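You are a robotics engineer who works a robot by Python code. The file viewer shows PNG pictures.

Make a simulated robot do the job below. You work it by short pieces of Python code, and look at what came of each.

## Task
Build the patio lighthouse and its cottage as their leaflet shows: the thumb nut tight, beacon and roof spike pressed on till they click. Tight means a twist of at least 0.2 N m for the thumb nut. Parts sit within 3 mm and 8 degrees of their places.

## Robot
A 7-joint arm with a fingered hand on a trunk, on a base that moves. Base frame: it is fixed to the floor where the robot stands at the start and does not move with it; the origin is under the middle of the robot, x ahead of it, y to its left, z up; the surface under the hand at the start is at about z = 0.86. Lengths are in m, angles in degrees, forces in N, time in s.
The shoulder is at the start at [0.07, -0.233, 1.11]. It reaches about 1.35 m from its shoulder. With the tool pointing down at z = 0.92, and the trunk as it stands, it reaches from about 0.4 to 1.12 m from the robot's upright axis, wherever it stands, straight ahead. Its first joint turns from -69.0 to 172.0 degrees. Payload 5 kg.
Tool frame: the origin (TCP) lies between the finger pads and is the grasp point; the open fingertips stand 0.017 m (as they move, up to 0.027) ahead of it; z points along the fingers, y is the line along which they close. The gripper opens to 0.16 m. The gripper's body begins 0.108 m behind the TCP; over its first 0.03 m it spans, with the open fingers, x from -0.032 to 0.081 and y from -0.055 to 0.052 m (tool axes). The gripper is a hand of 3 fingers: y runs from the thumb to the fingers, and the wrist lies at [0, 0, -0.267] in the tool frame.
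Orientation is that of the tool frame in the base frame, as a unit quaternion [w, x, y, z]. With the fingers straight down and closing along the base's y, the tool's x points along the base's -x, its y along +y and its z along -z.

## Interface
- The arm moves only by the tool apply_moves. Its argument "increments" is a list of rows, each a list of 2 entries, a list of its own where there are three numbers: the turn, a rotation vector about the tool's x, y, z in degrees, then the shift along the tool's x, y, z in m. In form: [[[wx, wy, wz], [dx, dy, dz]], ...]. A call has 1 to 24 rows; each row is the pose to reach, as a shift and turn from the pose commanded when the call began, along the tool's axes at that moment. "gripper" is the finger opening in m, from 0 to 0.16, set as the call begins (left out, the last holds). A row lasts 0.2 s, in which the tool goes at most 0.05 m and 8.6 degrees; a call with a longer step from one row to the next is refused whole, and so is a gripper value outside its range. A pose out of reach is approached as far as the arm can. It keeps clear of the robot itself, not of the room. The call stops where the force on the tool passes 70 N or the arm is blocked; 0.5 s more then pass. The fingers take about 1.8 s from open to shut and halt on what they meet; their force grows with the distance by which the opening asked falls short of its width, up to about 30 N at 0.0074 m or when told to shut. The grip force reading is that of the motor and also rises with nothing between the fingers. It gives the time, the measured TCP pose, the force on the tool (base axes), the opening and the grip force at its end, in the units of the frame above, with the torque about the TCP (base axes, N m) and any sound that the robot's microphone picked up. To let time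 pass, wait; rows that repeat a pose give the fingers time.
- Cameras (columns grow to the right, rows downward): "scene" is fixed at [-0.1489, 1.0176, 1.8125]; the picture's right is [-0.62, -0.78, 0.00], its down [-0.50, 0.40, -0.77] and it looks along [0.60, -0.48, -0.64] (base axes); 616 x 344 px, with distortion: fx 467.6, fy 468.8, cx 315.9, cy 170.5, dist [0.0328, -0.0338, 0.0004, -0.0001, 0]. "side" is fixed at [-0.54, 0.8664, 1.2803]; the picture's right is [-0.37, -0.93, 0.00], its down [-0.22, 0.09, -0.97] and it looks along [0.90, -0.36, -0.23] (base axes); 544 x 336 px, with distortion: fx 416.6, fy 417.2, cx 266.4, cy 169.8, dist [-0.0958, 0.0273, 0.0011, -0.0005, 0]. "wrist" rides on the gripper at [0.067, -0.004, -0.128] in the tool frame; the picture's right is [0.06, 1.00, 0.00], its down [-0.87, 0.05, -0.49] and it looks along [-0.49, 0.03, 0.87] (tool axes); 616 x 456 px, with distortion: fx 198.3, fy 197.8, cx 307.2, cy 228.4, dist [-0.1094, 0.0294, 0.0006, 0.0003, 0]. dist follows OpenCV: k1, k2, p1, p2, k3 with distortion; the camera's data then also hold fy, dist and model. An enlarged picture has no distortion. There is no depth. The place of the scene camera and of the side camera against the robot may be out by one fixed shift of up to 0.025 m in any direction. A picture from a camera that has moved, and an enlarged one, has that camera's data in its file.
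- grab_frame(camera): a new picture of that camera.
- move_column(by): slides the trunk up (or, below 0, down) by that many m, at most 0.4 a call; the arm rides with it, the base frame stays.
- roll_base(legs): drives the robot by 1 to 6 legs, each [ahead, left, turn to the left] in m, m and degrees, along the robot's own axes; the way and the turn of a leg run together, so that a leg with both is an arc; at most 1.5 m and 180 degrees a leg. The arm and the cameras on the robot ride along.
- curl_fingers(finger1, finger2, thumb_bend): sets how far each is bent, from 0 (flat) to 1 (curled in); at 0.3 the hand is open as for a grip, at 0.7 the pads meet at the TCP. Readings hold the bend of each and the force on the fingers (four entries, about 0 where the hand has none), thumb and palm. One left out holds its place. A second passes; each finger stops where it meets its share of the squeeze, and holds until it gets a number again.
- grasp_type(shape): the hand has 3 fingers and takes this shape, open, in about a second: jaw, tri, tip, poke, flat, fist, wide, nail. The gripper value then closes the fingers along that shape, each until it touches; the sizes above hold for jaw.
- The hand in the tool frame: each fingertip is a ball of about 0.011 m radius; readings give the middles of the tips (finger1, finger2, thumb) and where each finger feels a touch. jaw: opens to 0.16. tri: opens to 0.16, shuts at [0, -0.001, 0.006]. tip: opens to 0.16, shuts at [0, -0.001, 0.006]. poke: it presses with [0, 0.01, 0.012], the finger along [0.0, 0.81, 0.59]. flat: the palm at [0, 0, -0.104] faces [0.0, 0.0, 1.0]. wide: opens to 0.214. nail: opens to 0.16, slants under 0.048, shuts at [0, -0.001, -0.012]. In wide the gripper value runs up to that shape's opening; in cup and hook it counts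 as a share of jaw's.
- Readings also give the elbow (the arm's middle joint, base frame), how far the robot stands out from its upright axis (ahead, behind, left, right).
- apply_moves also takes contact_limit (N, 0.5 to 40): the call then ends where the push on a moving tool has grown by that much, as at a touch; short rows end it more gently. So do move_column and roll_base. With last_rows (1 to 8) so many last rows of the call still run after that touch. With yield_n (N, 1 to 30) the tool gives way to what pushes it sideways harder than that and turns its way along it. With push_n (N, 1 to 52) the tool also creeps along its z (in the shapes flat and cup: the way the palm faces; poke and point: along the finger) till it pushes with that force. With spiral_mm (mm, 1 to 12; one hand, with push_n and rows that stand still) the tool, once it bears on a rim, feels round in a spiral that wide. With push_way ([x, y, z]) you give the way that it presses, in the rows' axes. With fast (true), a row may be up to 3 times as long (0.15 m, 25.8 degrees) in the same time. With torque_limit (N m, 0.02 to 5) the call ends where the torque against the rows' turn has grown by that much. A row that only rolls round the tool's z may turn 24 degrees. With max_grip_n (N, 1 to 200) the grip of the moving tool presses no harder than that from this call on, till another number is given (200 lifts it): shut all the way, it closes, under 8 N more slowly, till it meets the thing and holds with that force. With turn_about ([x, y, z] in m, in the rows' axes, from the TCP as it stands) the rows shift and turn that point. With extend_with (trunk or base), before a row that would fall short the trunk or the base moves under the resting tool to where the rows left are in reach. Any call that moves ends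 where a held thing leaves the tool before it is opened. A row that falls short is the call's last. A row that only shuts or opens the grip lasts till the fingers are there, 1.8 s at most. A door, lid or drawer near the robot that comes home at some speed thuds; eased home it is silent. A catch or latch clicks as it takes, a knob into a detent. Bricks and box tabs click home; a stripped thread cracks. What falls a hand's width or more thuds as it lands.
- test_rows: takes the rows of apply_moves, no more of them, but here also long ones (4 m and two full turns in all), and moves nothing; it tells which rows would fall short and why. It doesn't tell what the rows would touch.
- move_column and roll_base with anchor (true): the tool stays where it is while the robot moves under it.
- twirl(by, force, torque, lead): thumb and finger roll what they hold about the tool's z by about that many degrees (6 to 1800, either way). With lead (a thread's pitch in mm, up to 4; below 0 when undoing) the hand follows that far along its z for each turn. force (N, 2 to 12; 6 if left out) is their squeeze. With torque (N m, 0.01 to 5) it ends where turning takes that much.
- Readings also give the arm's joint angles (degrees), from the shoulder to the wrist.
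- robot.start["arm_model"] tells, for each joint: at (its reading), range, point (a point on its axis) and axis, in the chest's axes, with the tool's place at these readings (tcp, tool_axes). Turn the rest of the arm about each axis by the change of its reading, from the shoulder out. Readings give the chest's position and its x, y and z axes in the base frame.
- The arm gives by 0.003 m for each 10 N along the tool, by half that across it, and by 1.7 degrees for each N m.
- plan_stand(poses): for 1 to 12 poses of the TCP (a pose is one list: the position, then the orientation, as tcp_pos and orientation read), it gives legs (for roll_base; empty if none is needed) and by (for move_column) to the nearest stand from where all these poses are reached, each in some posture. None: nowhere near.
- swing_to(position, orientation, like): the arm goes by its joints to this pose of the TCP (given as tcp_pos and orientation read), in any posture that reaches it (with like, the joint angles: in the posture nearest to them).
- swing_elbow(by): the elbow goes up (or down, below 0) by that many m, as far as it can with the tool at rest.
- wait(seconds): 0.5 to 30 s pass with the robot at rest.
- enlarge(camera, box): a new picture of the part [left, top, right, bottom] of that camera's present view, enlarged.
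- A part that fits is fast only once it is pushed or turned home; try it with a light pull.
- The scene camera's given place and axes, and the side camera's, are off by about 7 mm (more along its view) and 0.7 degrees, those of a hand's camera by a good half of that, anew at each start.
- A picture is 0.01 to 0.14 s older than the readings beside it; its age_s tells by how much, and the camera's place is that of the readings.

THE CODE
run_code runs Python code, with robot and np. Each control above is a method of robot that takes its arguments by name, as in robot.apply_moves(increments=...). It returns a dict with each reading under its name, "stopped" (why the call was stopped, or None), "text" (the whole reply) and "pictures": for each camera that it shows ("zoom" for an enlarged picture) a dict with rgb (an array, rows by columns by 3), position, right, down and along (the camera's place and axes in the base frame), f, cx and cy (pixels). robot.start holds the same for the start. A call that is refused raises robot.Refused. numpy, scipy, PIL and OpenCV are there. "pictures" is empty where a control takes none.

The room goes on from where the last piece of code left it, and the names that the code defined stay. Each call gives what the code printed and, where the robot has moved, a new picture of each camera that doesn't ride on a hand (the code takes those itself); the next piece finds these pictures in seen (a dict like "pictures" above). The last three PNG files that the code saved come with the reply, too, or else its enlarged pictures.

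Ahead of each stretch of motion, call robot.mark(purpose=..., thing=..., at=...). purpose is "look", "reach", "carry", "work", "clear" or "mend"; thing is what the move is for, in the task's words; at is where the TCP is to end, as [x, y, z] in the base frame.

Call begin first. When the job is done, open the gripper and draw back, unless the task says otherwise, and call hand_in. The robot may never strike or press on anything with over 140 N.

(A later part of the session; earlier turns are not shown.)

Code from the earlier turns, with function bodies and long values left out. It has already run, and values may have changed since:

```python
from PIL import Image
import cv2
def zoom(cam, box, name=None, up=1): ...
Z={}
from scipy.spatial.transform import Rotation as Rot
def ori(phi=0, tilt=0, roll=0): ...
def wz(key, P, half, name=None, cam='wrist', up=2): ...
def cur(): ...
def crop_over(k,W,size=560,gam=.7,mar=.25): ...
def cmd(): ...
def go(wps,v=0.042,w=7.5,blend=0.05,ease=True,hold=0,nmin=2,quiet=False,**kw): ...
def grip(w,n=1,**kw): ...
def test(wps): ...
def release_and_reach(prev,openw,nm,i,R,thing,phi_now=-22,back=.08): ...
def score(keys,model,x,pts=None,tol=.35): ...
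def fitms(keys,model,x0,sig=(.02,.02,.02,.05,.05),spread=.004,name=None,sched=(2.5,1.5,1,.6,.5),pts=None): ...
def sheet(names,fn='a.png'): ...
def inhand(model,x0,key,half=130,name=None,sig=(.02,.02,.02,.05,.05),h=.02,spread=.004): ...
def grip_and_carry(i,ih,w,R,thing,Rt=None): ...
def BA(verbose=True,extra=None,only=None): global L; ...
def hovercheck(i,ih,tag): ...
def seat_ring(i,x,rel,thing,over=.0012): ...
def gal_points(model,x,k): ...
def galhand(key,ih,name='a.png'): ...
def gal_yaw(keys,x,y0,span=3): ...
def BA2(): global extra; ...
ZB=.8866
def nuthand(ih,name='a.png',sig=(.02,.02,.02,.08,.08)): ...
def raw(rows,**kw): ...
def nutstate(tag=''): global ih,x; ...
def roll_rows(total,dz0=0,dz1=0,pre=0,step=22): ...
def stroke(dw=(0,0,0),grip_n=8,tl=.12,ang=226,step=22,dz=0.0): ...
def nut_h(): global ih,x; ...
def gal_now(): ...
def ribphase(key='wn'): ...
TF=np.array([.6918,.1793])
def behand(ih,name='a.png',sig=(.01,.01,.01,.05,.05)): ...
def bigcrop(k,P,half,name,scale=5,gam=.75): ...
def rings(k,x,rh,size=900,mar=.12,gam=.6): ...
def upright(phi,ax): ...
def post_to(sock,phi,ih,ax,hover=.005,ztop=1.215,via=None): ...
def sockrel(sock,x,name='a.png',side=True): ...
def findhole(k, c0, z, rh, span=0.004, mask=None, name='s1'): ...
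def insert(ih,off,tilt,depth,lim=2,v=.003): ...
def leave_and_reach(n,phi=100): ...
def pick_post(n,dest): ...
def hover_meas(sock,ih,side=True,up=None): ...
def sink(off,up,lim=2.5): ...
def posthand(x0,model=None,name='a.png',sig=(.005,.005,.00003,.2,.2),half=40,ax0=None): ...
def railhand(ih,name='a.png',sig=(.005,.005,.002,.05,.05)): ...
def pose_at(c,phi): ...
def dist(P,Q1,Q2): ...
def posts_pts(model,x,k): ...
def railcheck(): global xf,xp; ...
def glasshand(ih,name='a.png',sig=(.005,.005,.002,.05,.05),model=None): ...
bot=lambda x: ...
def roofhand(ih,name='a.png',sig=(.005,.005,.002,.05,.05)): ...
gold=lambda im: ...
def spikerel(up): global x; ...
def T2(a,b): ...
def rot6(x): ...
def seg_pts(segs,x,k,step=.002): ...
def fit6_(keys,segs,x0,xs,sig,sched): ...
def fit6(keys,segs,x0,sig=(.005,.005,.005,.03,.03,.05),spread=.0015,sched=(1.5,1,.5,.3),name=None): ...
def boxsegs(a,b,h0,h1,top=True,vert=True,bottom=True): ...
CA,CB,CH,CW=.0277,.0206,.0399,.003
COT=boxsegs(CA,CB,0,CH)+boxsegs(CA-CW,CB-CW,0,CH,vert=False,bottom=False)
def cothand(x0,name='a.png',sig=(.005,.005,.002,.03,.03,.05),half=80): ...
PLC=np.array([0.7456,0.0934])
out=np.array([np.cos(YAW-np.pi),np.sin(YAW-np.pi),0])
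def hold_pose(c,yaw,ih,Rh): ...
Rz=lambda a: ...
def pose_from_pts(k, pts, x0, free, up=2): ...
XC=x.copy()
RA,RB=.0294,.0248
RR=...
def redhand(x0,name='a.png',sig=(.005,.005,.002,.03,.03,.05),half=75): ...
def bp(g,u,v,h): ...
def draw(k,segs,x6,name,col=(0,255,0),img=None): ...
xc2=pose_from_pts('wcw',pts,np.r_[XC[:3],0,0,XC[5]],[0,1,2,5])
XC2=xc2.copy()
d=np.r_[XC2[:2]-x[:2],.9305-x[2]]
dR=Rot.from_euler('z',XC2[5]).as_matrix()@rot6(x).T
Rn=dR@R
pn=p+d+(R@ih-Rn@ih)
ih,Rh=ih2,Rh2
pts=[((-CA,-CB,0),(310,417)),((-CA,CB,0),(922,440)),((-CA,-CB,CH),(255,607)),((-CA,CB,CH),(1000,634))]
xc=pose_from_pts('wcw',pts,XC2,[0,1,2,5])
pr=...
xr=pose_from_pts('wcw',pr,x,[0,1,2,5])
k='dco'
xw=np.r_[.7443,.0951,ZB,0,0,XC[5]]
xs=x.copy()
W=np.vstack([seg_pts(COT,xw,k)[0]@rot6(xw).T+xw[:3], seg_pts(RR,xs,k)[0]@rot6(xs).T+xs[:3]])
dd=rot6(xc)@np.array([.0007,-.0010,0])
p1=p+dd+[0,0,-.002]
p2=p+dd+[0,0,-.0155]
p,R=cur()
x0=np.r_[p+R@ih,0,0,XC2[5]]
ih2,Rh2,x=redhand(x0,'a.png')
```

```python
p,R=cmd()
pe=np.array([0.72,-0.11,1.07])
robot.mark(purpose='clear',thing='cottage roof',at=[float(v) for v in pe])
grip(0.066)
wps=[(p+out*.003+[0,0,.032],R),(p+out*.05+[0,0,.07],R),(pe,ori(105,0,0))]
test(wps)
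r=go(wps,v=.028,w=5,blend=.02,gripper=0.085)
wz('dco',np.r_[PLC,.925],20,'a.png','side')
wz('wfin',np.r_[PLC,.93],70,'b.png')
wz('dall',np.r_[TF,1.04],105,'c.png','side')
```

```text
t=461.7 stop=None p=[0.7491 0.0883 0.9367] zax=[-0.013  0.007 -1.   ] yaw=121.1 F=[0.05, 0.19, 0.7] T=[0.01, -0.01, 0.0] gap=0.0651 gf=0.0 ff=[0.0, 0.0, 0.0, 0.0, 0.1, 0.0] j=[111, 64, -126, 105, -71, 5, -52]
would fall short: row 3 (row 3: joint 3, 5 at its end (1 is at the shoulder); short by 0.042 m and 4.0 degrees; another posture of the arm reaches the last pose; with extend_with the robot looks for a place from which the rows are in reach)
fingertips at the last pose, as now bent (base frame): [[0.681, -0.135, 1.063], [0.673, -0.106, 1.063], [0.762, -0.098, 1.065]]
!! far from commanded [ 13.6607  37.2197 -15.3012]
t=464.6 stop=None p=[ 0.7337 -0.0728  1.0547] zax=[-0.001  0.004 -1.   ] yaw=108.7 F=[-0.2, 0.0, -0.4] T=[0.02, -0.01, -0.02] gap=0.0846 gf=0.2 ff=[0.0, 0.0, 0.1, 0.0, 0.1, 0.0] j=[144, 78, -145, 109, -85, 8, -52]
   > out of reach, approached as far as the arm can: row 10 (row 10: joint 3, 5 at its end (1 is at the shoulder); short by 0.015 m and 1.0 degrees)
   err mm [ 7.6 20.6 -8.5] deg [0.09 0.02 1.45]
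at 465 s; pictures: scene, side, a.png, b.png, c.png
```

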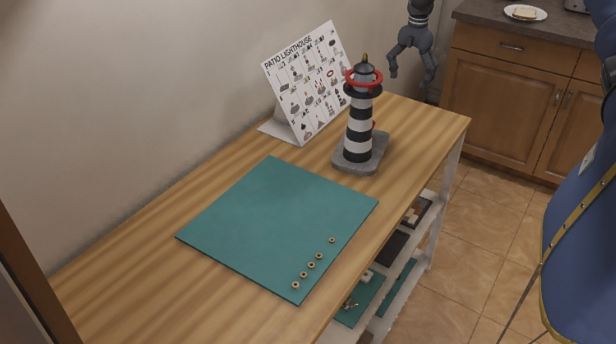

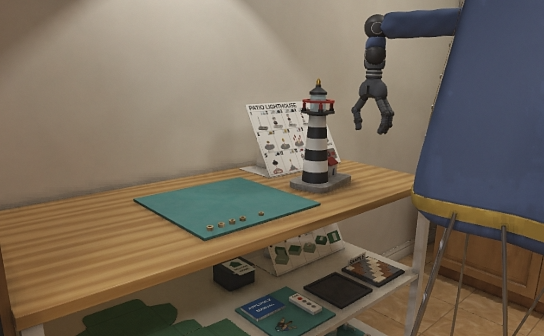

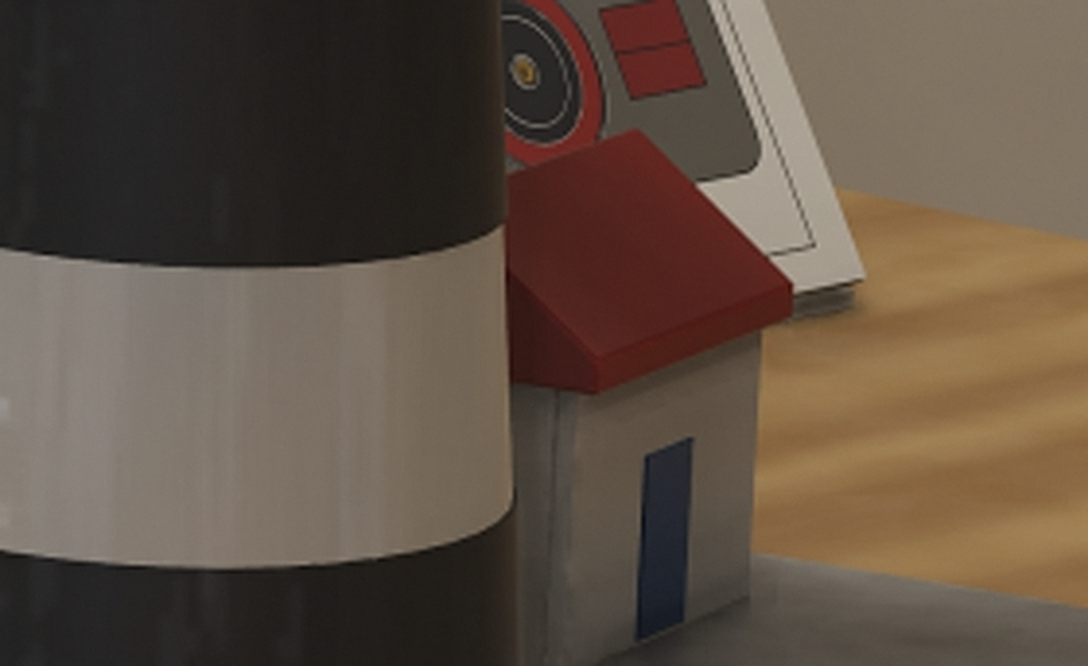

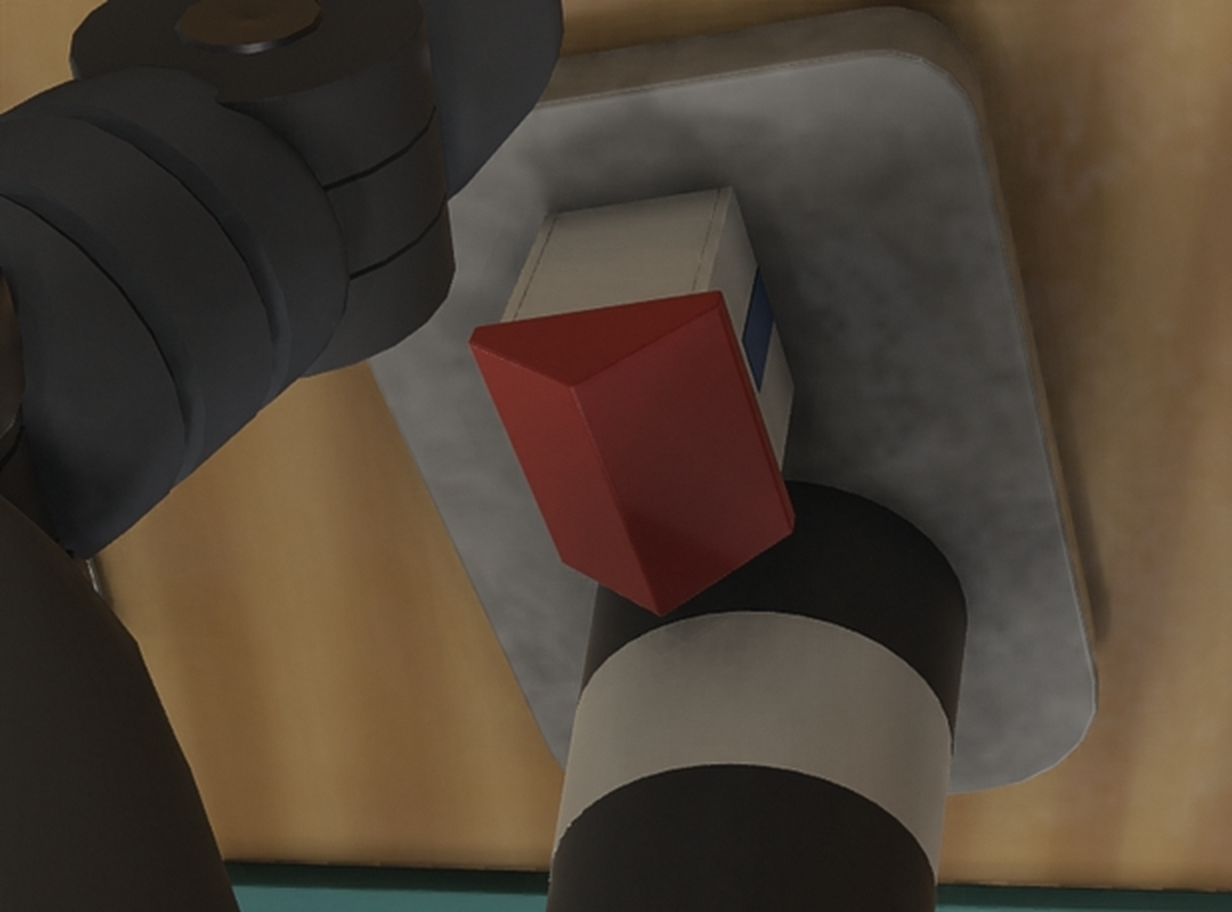

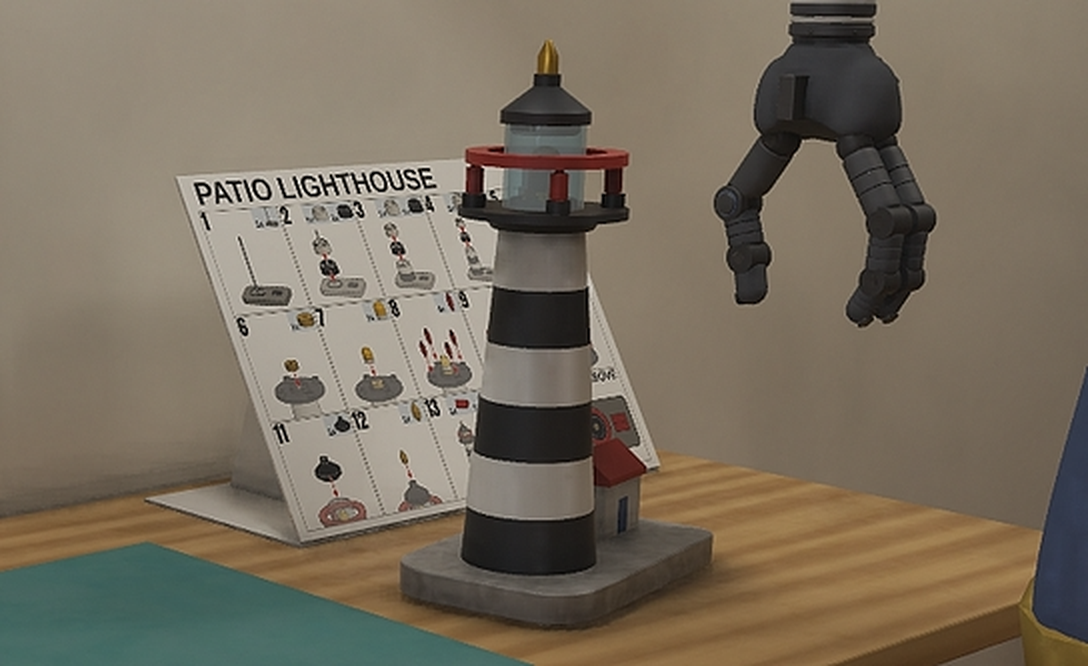

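```python
xw=fit6(['wfin'],[s for s in COT if s[0][2]==0 and s[2]],XC2,sig=(.005,.005,.003,.005,.005,.05))
xr=fit6(['wfin'],RR,np.r_[XC2[:2],.919,0,0,XC2[5]],sig=(.005,.005,.003,.05,.05,.05))
wz('dtop',np.r_[TF,1.165],42,'a.png','side')
wz('stop',np.r_[TF,1.165],45,'b.png','scene')
wz('sall',np.r_[.62,.32,.95],170,'c.png','scene')
```

```text
fit ['wfin'] [0.7458 0.0902 0.8891] tilt [-0.  0.] yaw 122.3 score 0.95
fit ['wfin'] [0.7456 0.092  0.92  ] tilt [0.1 1.5] yaw 123.3 score 0.9
at 465 s; pictures: a.png, b.png, c.png
```

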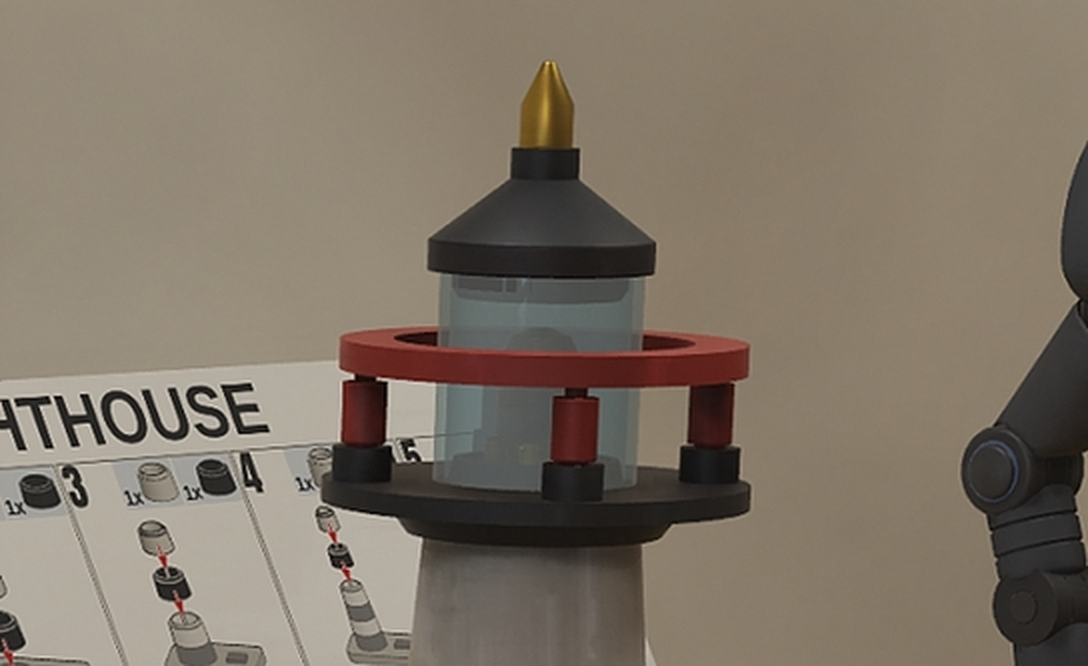

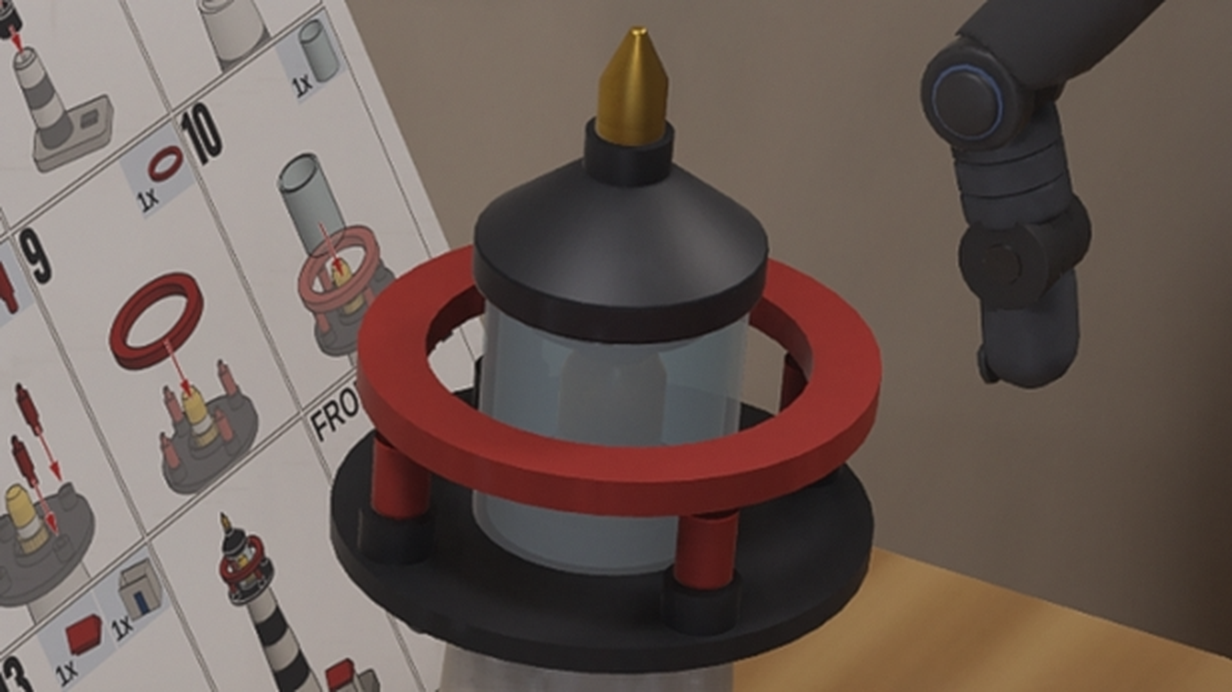

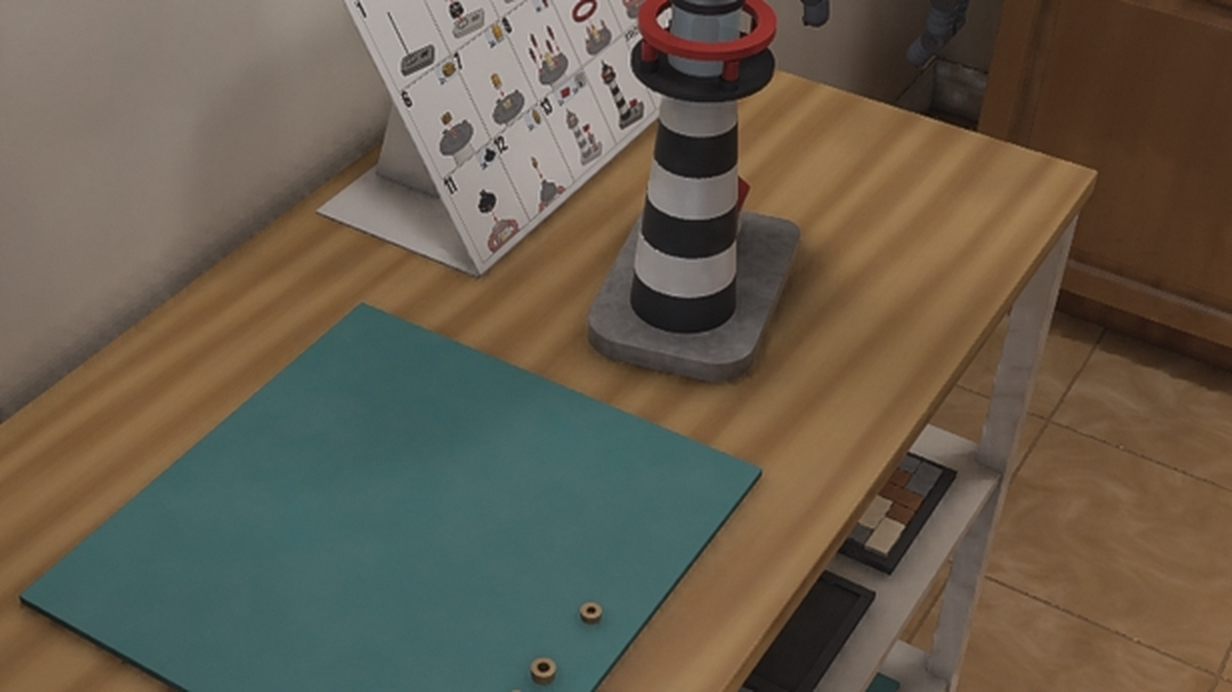

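```python
wz('dtop',np.r_[TF,1.14],20,'a.png','side')
g=robot.grab_frame(camera='wrist')['pictures']['wrist']; Image.fromarray(g['rgb']).resize((1232,912),Image.LANCZOS).save('c.png')
print(list(Z.keys()))
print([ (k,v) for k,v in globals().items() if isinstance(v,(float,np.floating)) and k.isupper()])
import glob,os
print(sorted(glob.glob('*.png')))
```

```text
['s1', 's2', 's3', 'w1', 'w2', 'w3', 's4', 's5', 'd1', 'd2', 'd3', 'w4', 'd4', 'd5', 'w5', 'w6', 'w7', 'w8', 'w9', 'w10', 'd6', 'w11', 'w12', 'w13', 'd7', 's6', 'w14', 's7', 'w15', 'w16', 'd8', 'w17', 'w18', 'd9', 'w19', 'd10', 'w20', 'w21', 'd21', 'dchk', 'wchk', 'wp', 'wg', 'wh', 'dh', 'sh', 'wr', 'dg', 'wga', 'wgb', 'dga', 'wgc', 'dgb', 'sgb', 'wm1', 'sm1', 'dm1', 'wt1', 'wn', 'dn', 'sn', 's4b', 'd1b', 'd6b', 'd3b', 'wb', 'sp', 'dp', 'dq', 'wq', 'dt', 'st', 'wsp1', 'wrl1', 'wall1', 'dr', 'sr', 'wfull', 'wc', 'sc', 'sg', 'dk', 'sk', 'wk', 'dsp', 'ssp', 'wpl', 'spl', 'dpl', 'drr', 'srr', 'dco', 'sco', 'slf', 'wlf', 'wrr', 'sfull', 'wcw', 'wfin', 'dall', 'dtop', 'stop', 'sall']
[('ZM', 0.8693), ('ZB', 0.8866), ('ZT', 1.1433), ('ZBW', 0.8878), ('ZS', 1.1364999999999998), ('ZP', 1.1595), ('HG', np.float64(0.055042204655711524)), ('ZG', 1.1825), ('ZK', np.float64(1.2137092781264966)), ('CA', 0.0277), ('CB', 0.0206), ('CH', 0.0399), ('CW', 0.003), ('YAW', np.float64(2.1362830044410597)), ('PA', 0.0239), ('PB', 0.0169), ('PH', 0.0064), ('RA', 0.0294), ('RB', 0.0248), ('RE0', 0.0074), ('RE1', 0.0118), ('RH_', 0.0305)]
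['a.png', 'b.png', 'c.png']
at 465 s; pictures: a.png, c.png
```

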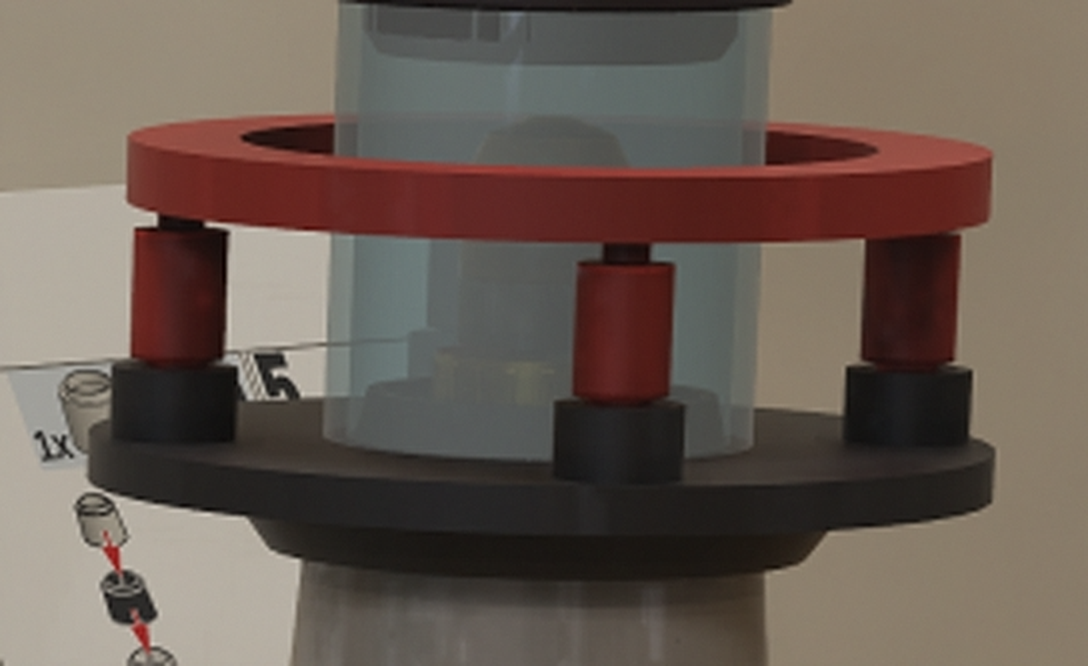

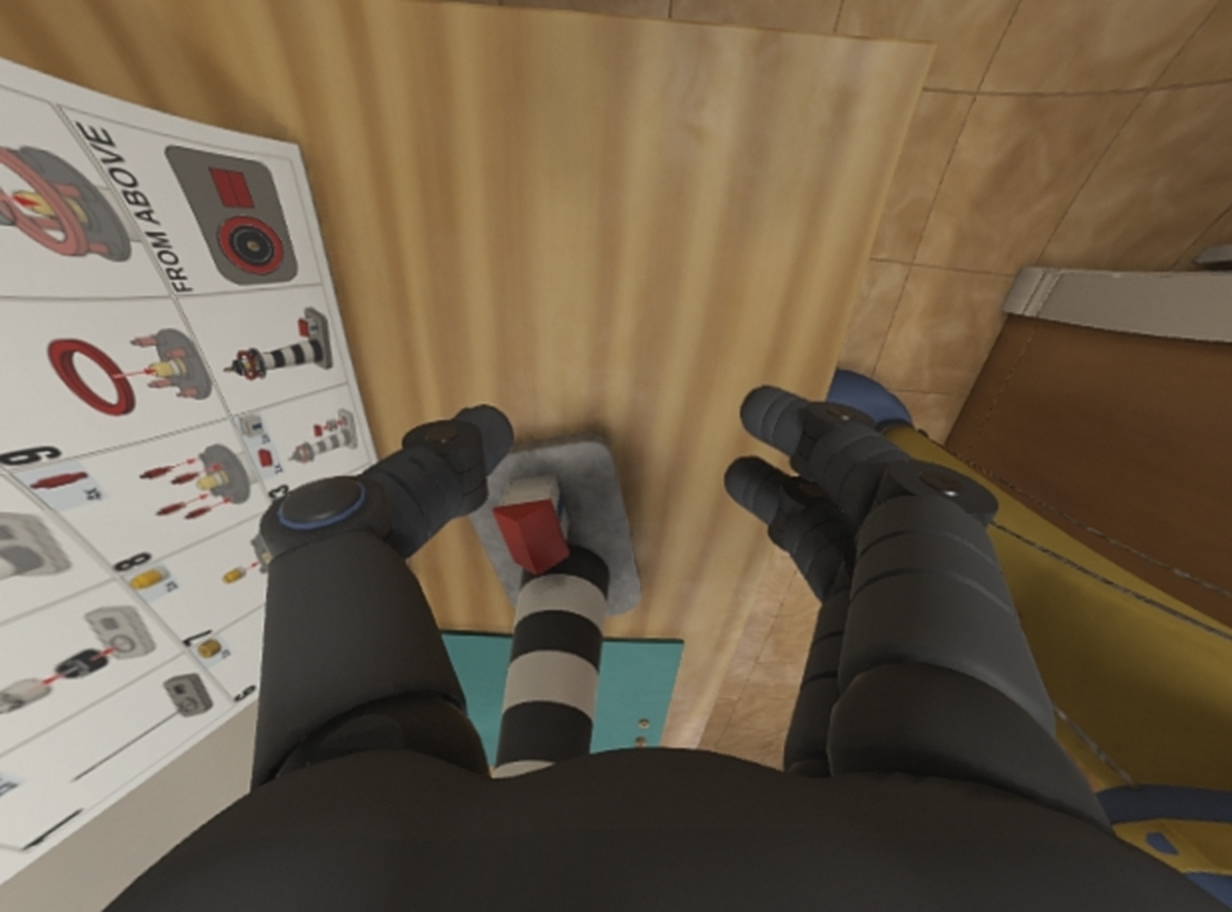

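```python
ims=[]
for k in ['dp','sp','dq','dt','st','dr']:
    im=cv2.resize(Z[k]['rgb'],(616,380),interpolation=cv2.INTER_CUBIC); cv2.putText(im,k,(5,25),0,.9,(0,255,0),2); ims.append(im)
Image.fromarray(np.vstack([np.hstack(ims[:2]),np.hstack(ims[2:4]),np.hstack(ims[4:])])).save('a.png')
z=zoom('wrist',[0,60,80,140],None,1); im1=np.rot90(z['rgb'],-1)
z=zoom('wrist',[105,148,175,200],None,1); im2=np.rot90(z['rgb'],-1)
Image.fromarray(cv2.resize(np.ascontiguousarray(im1),None,fx=2,fy=2,interpolation=cv2.INTER_CUBIC)).save('b.png')
Image.fromarray(cv2.resize(np.ascontiguousarray(im2),None,fx=2,fy=2,interpolation=cv2.INTER_CUBIC)).save('c.png')
```

```text
at 465 s; pictures: a.png, b.png, c.png
```

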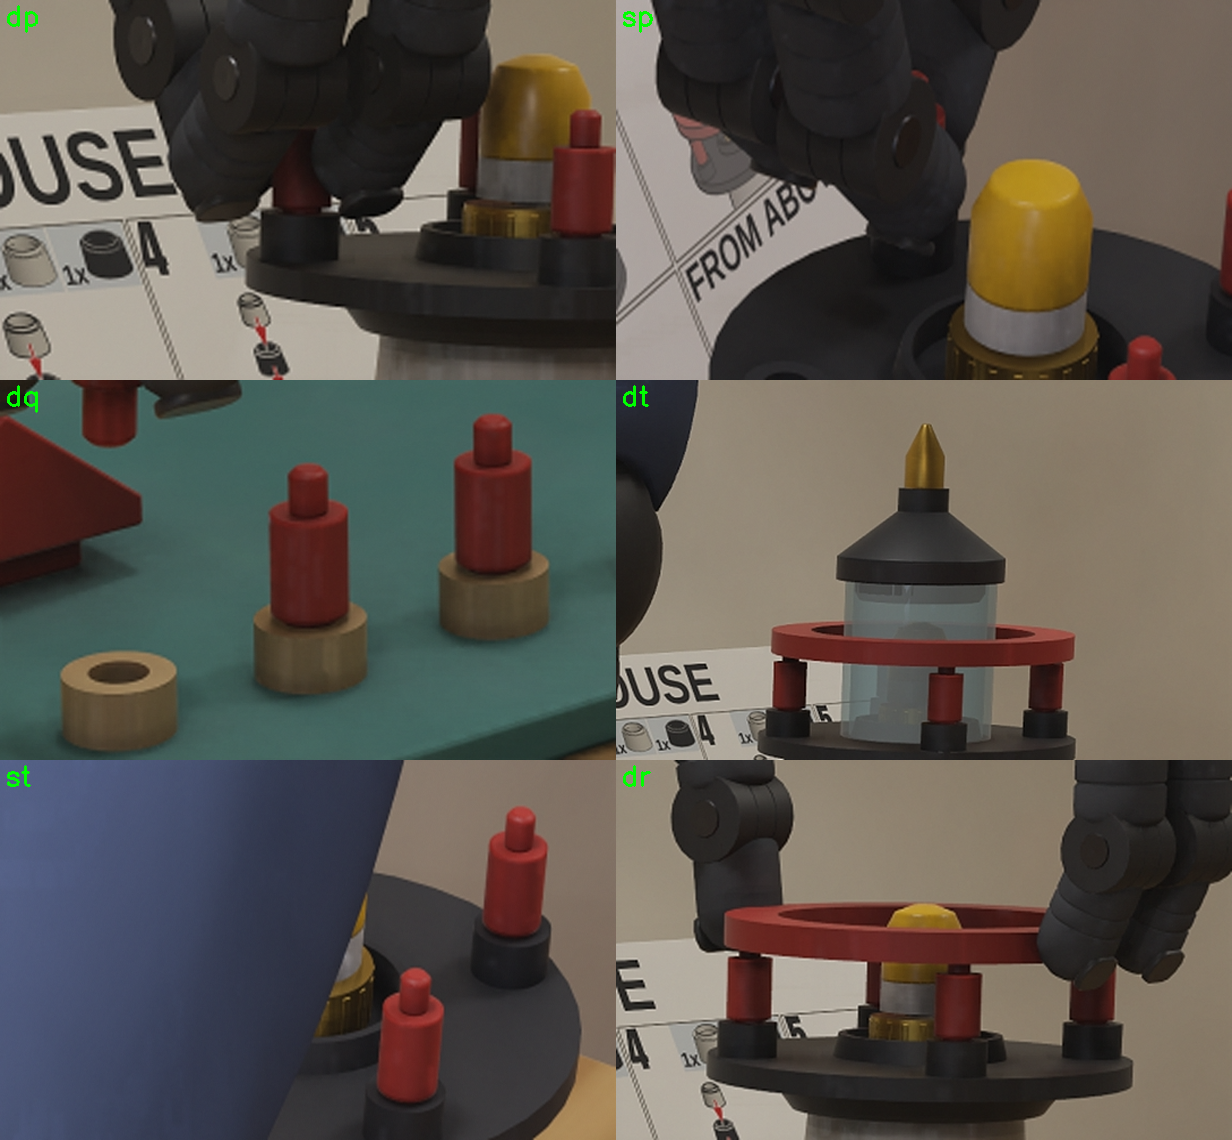

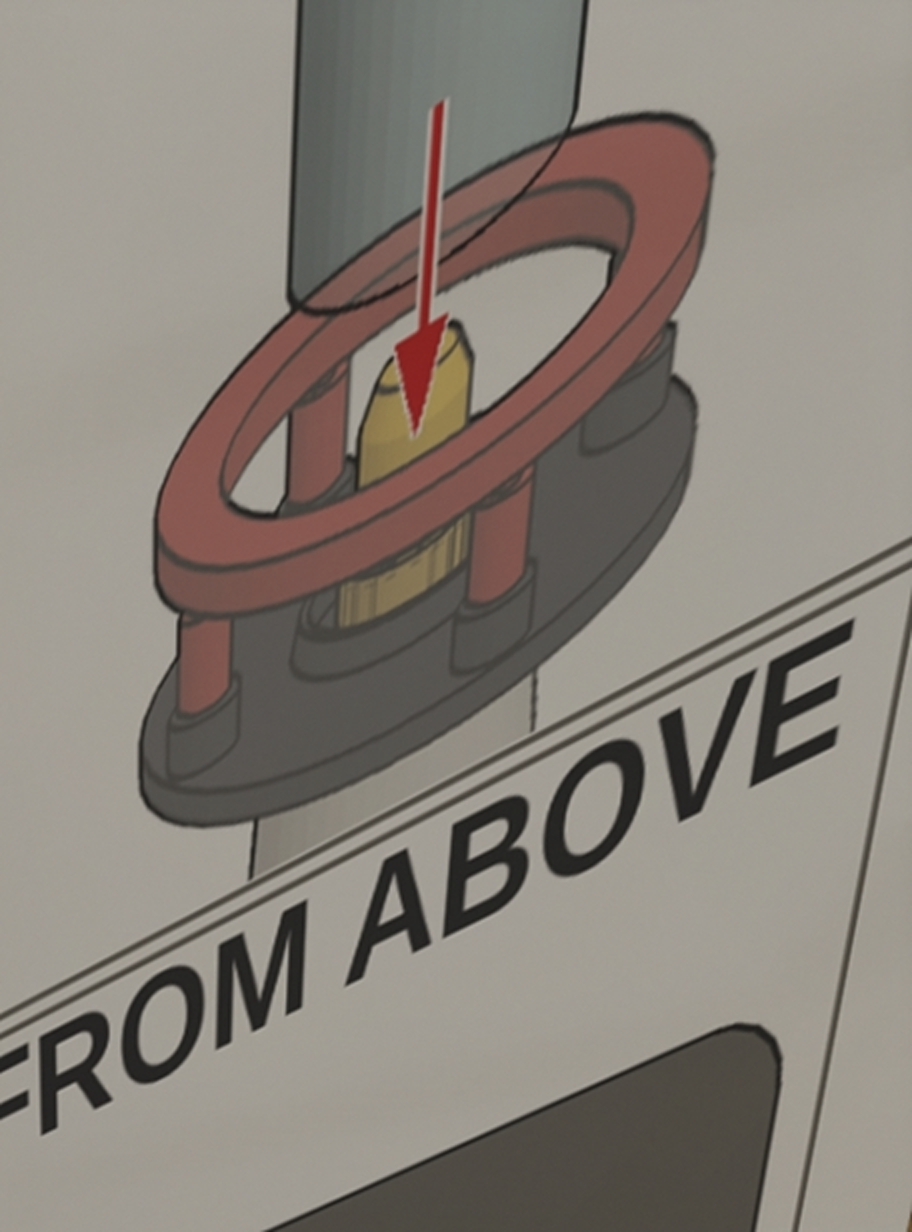

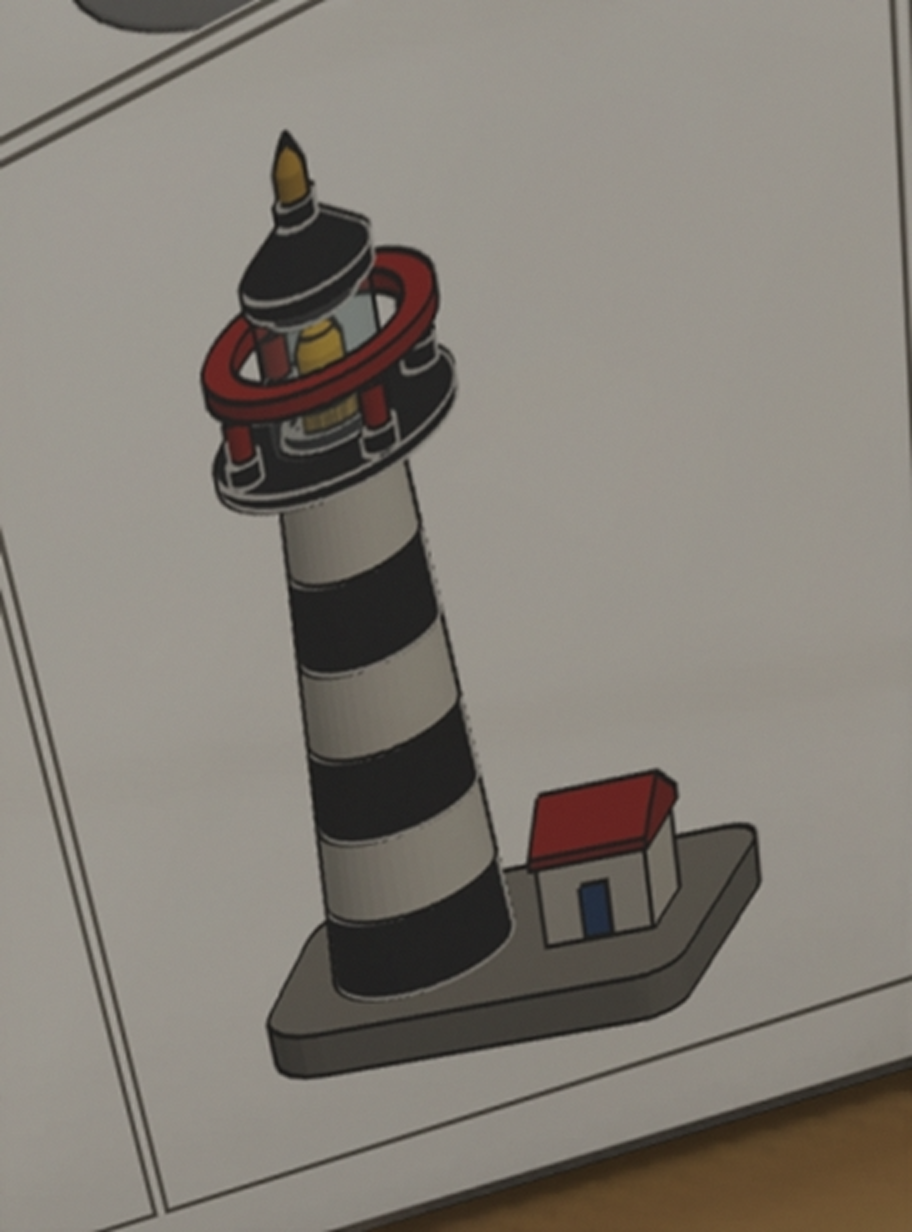

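Request:
hand_in()

```text
Handed in.
```

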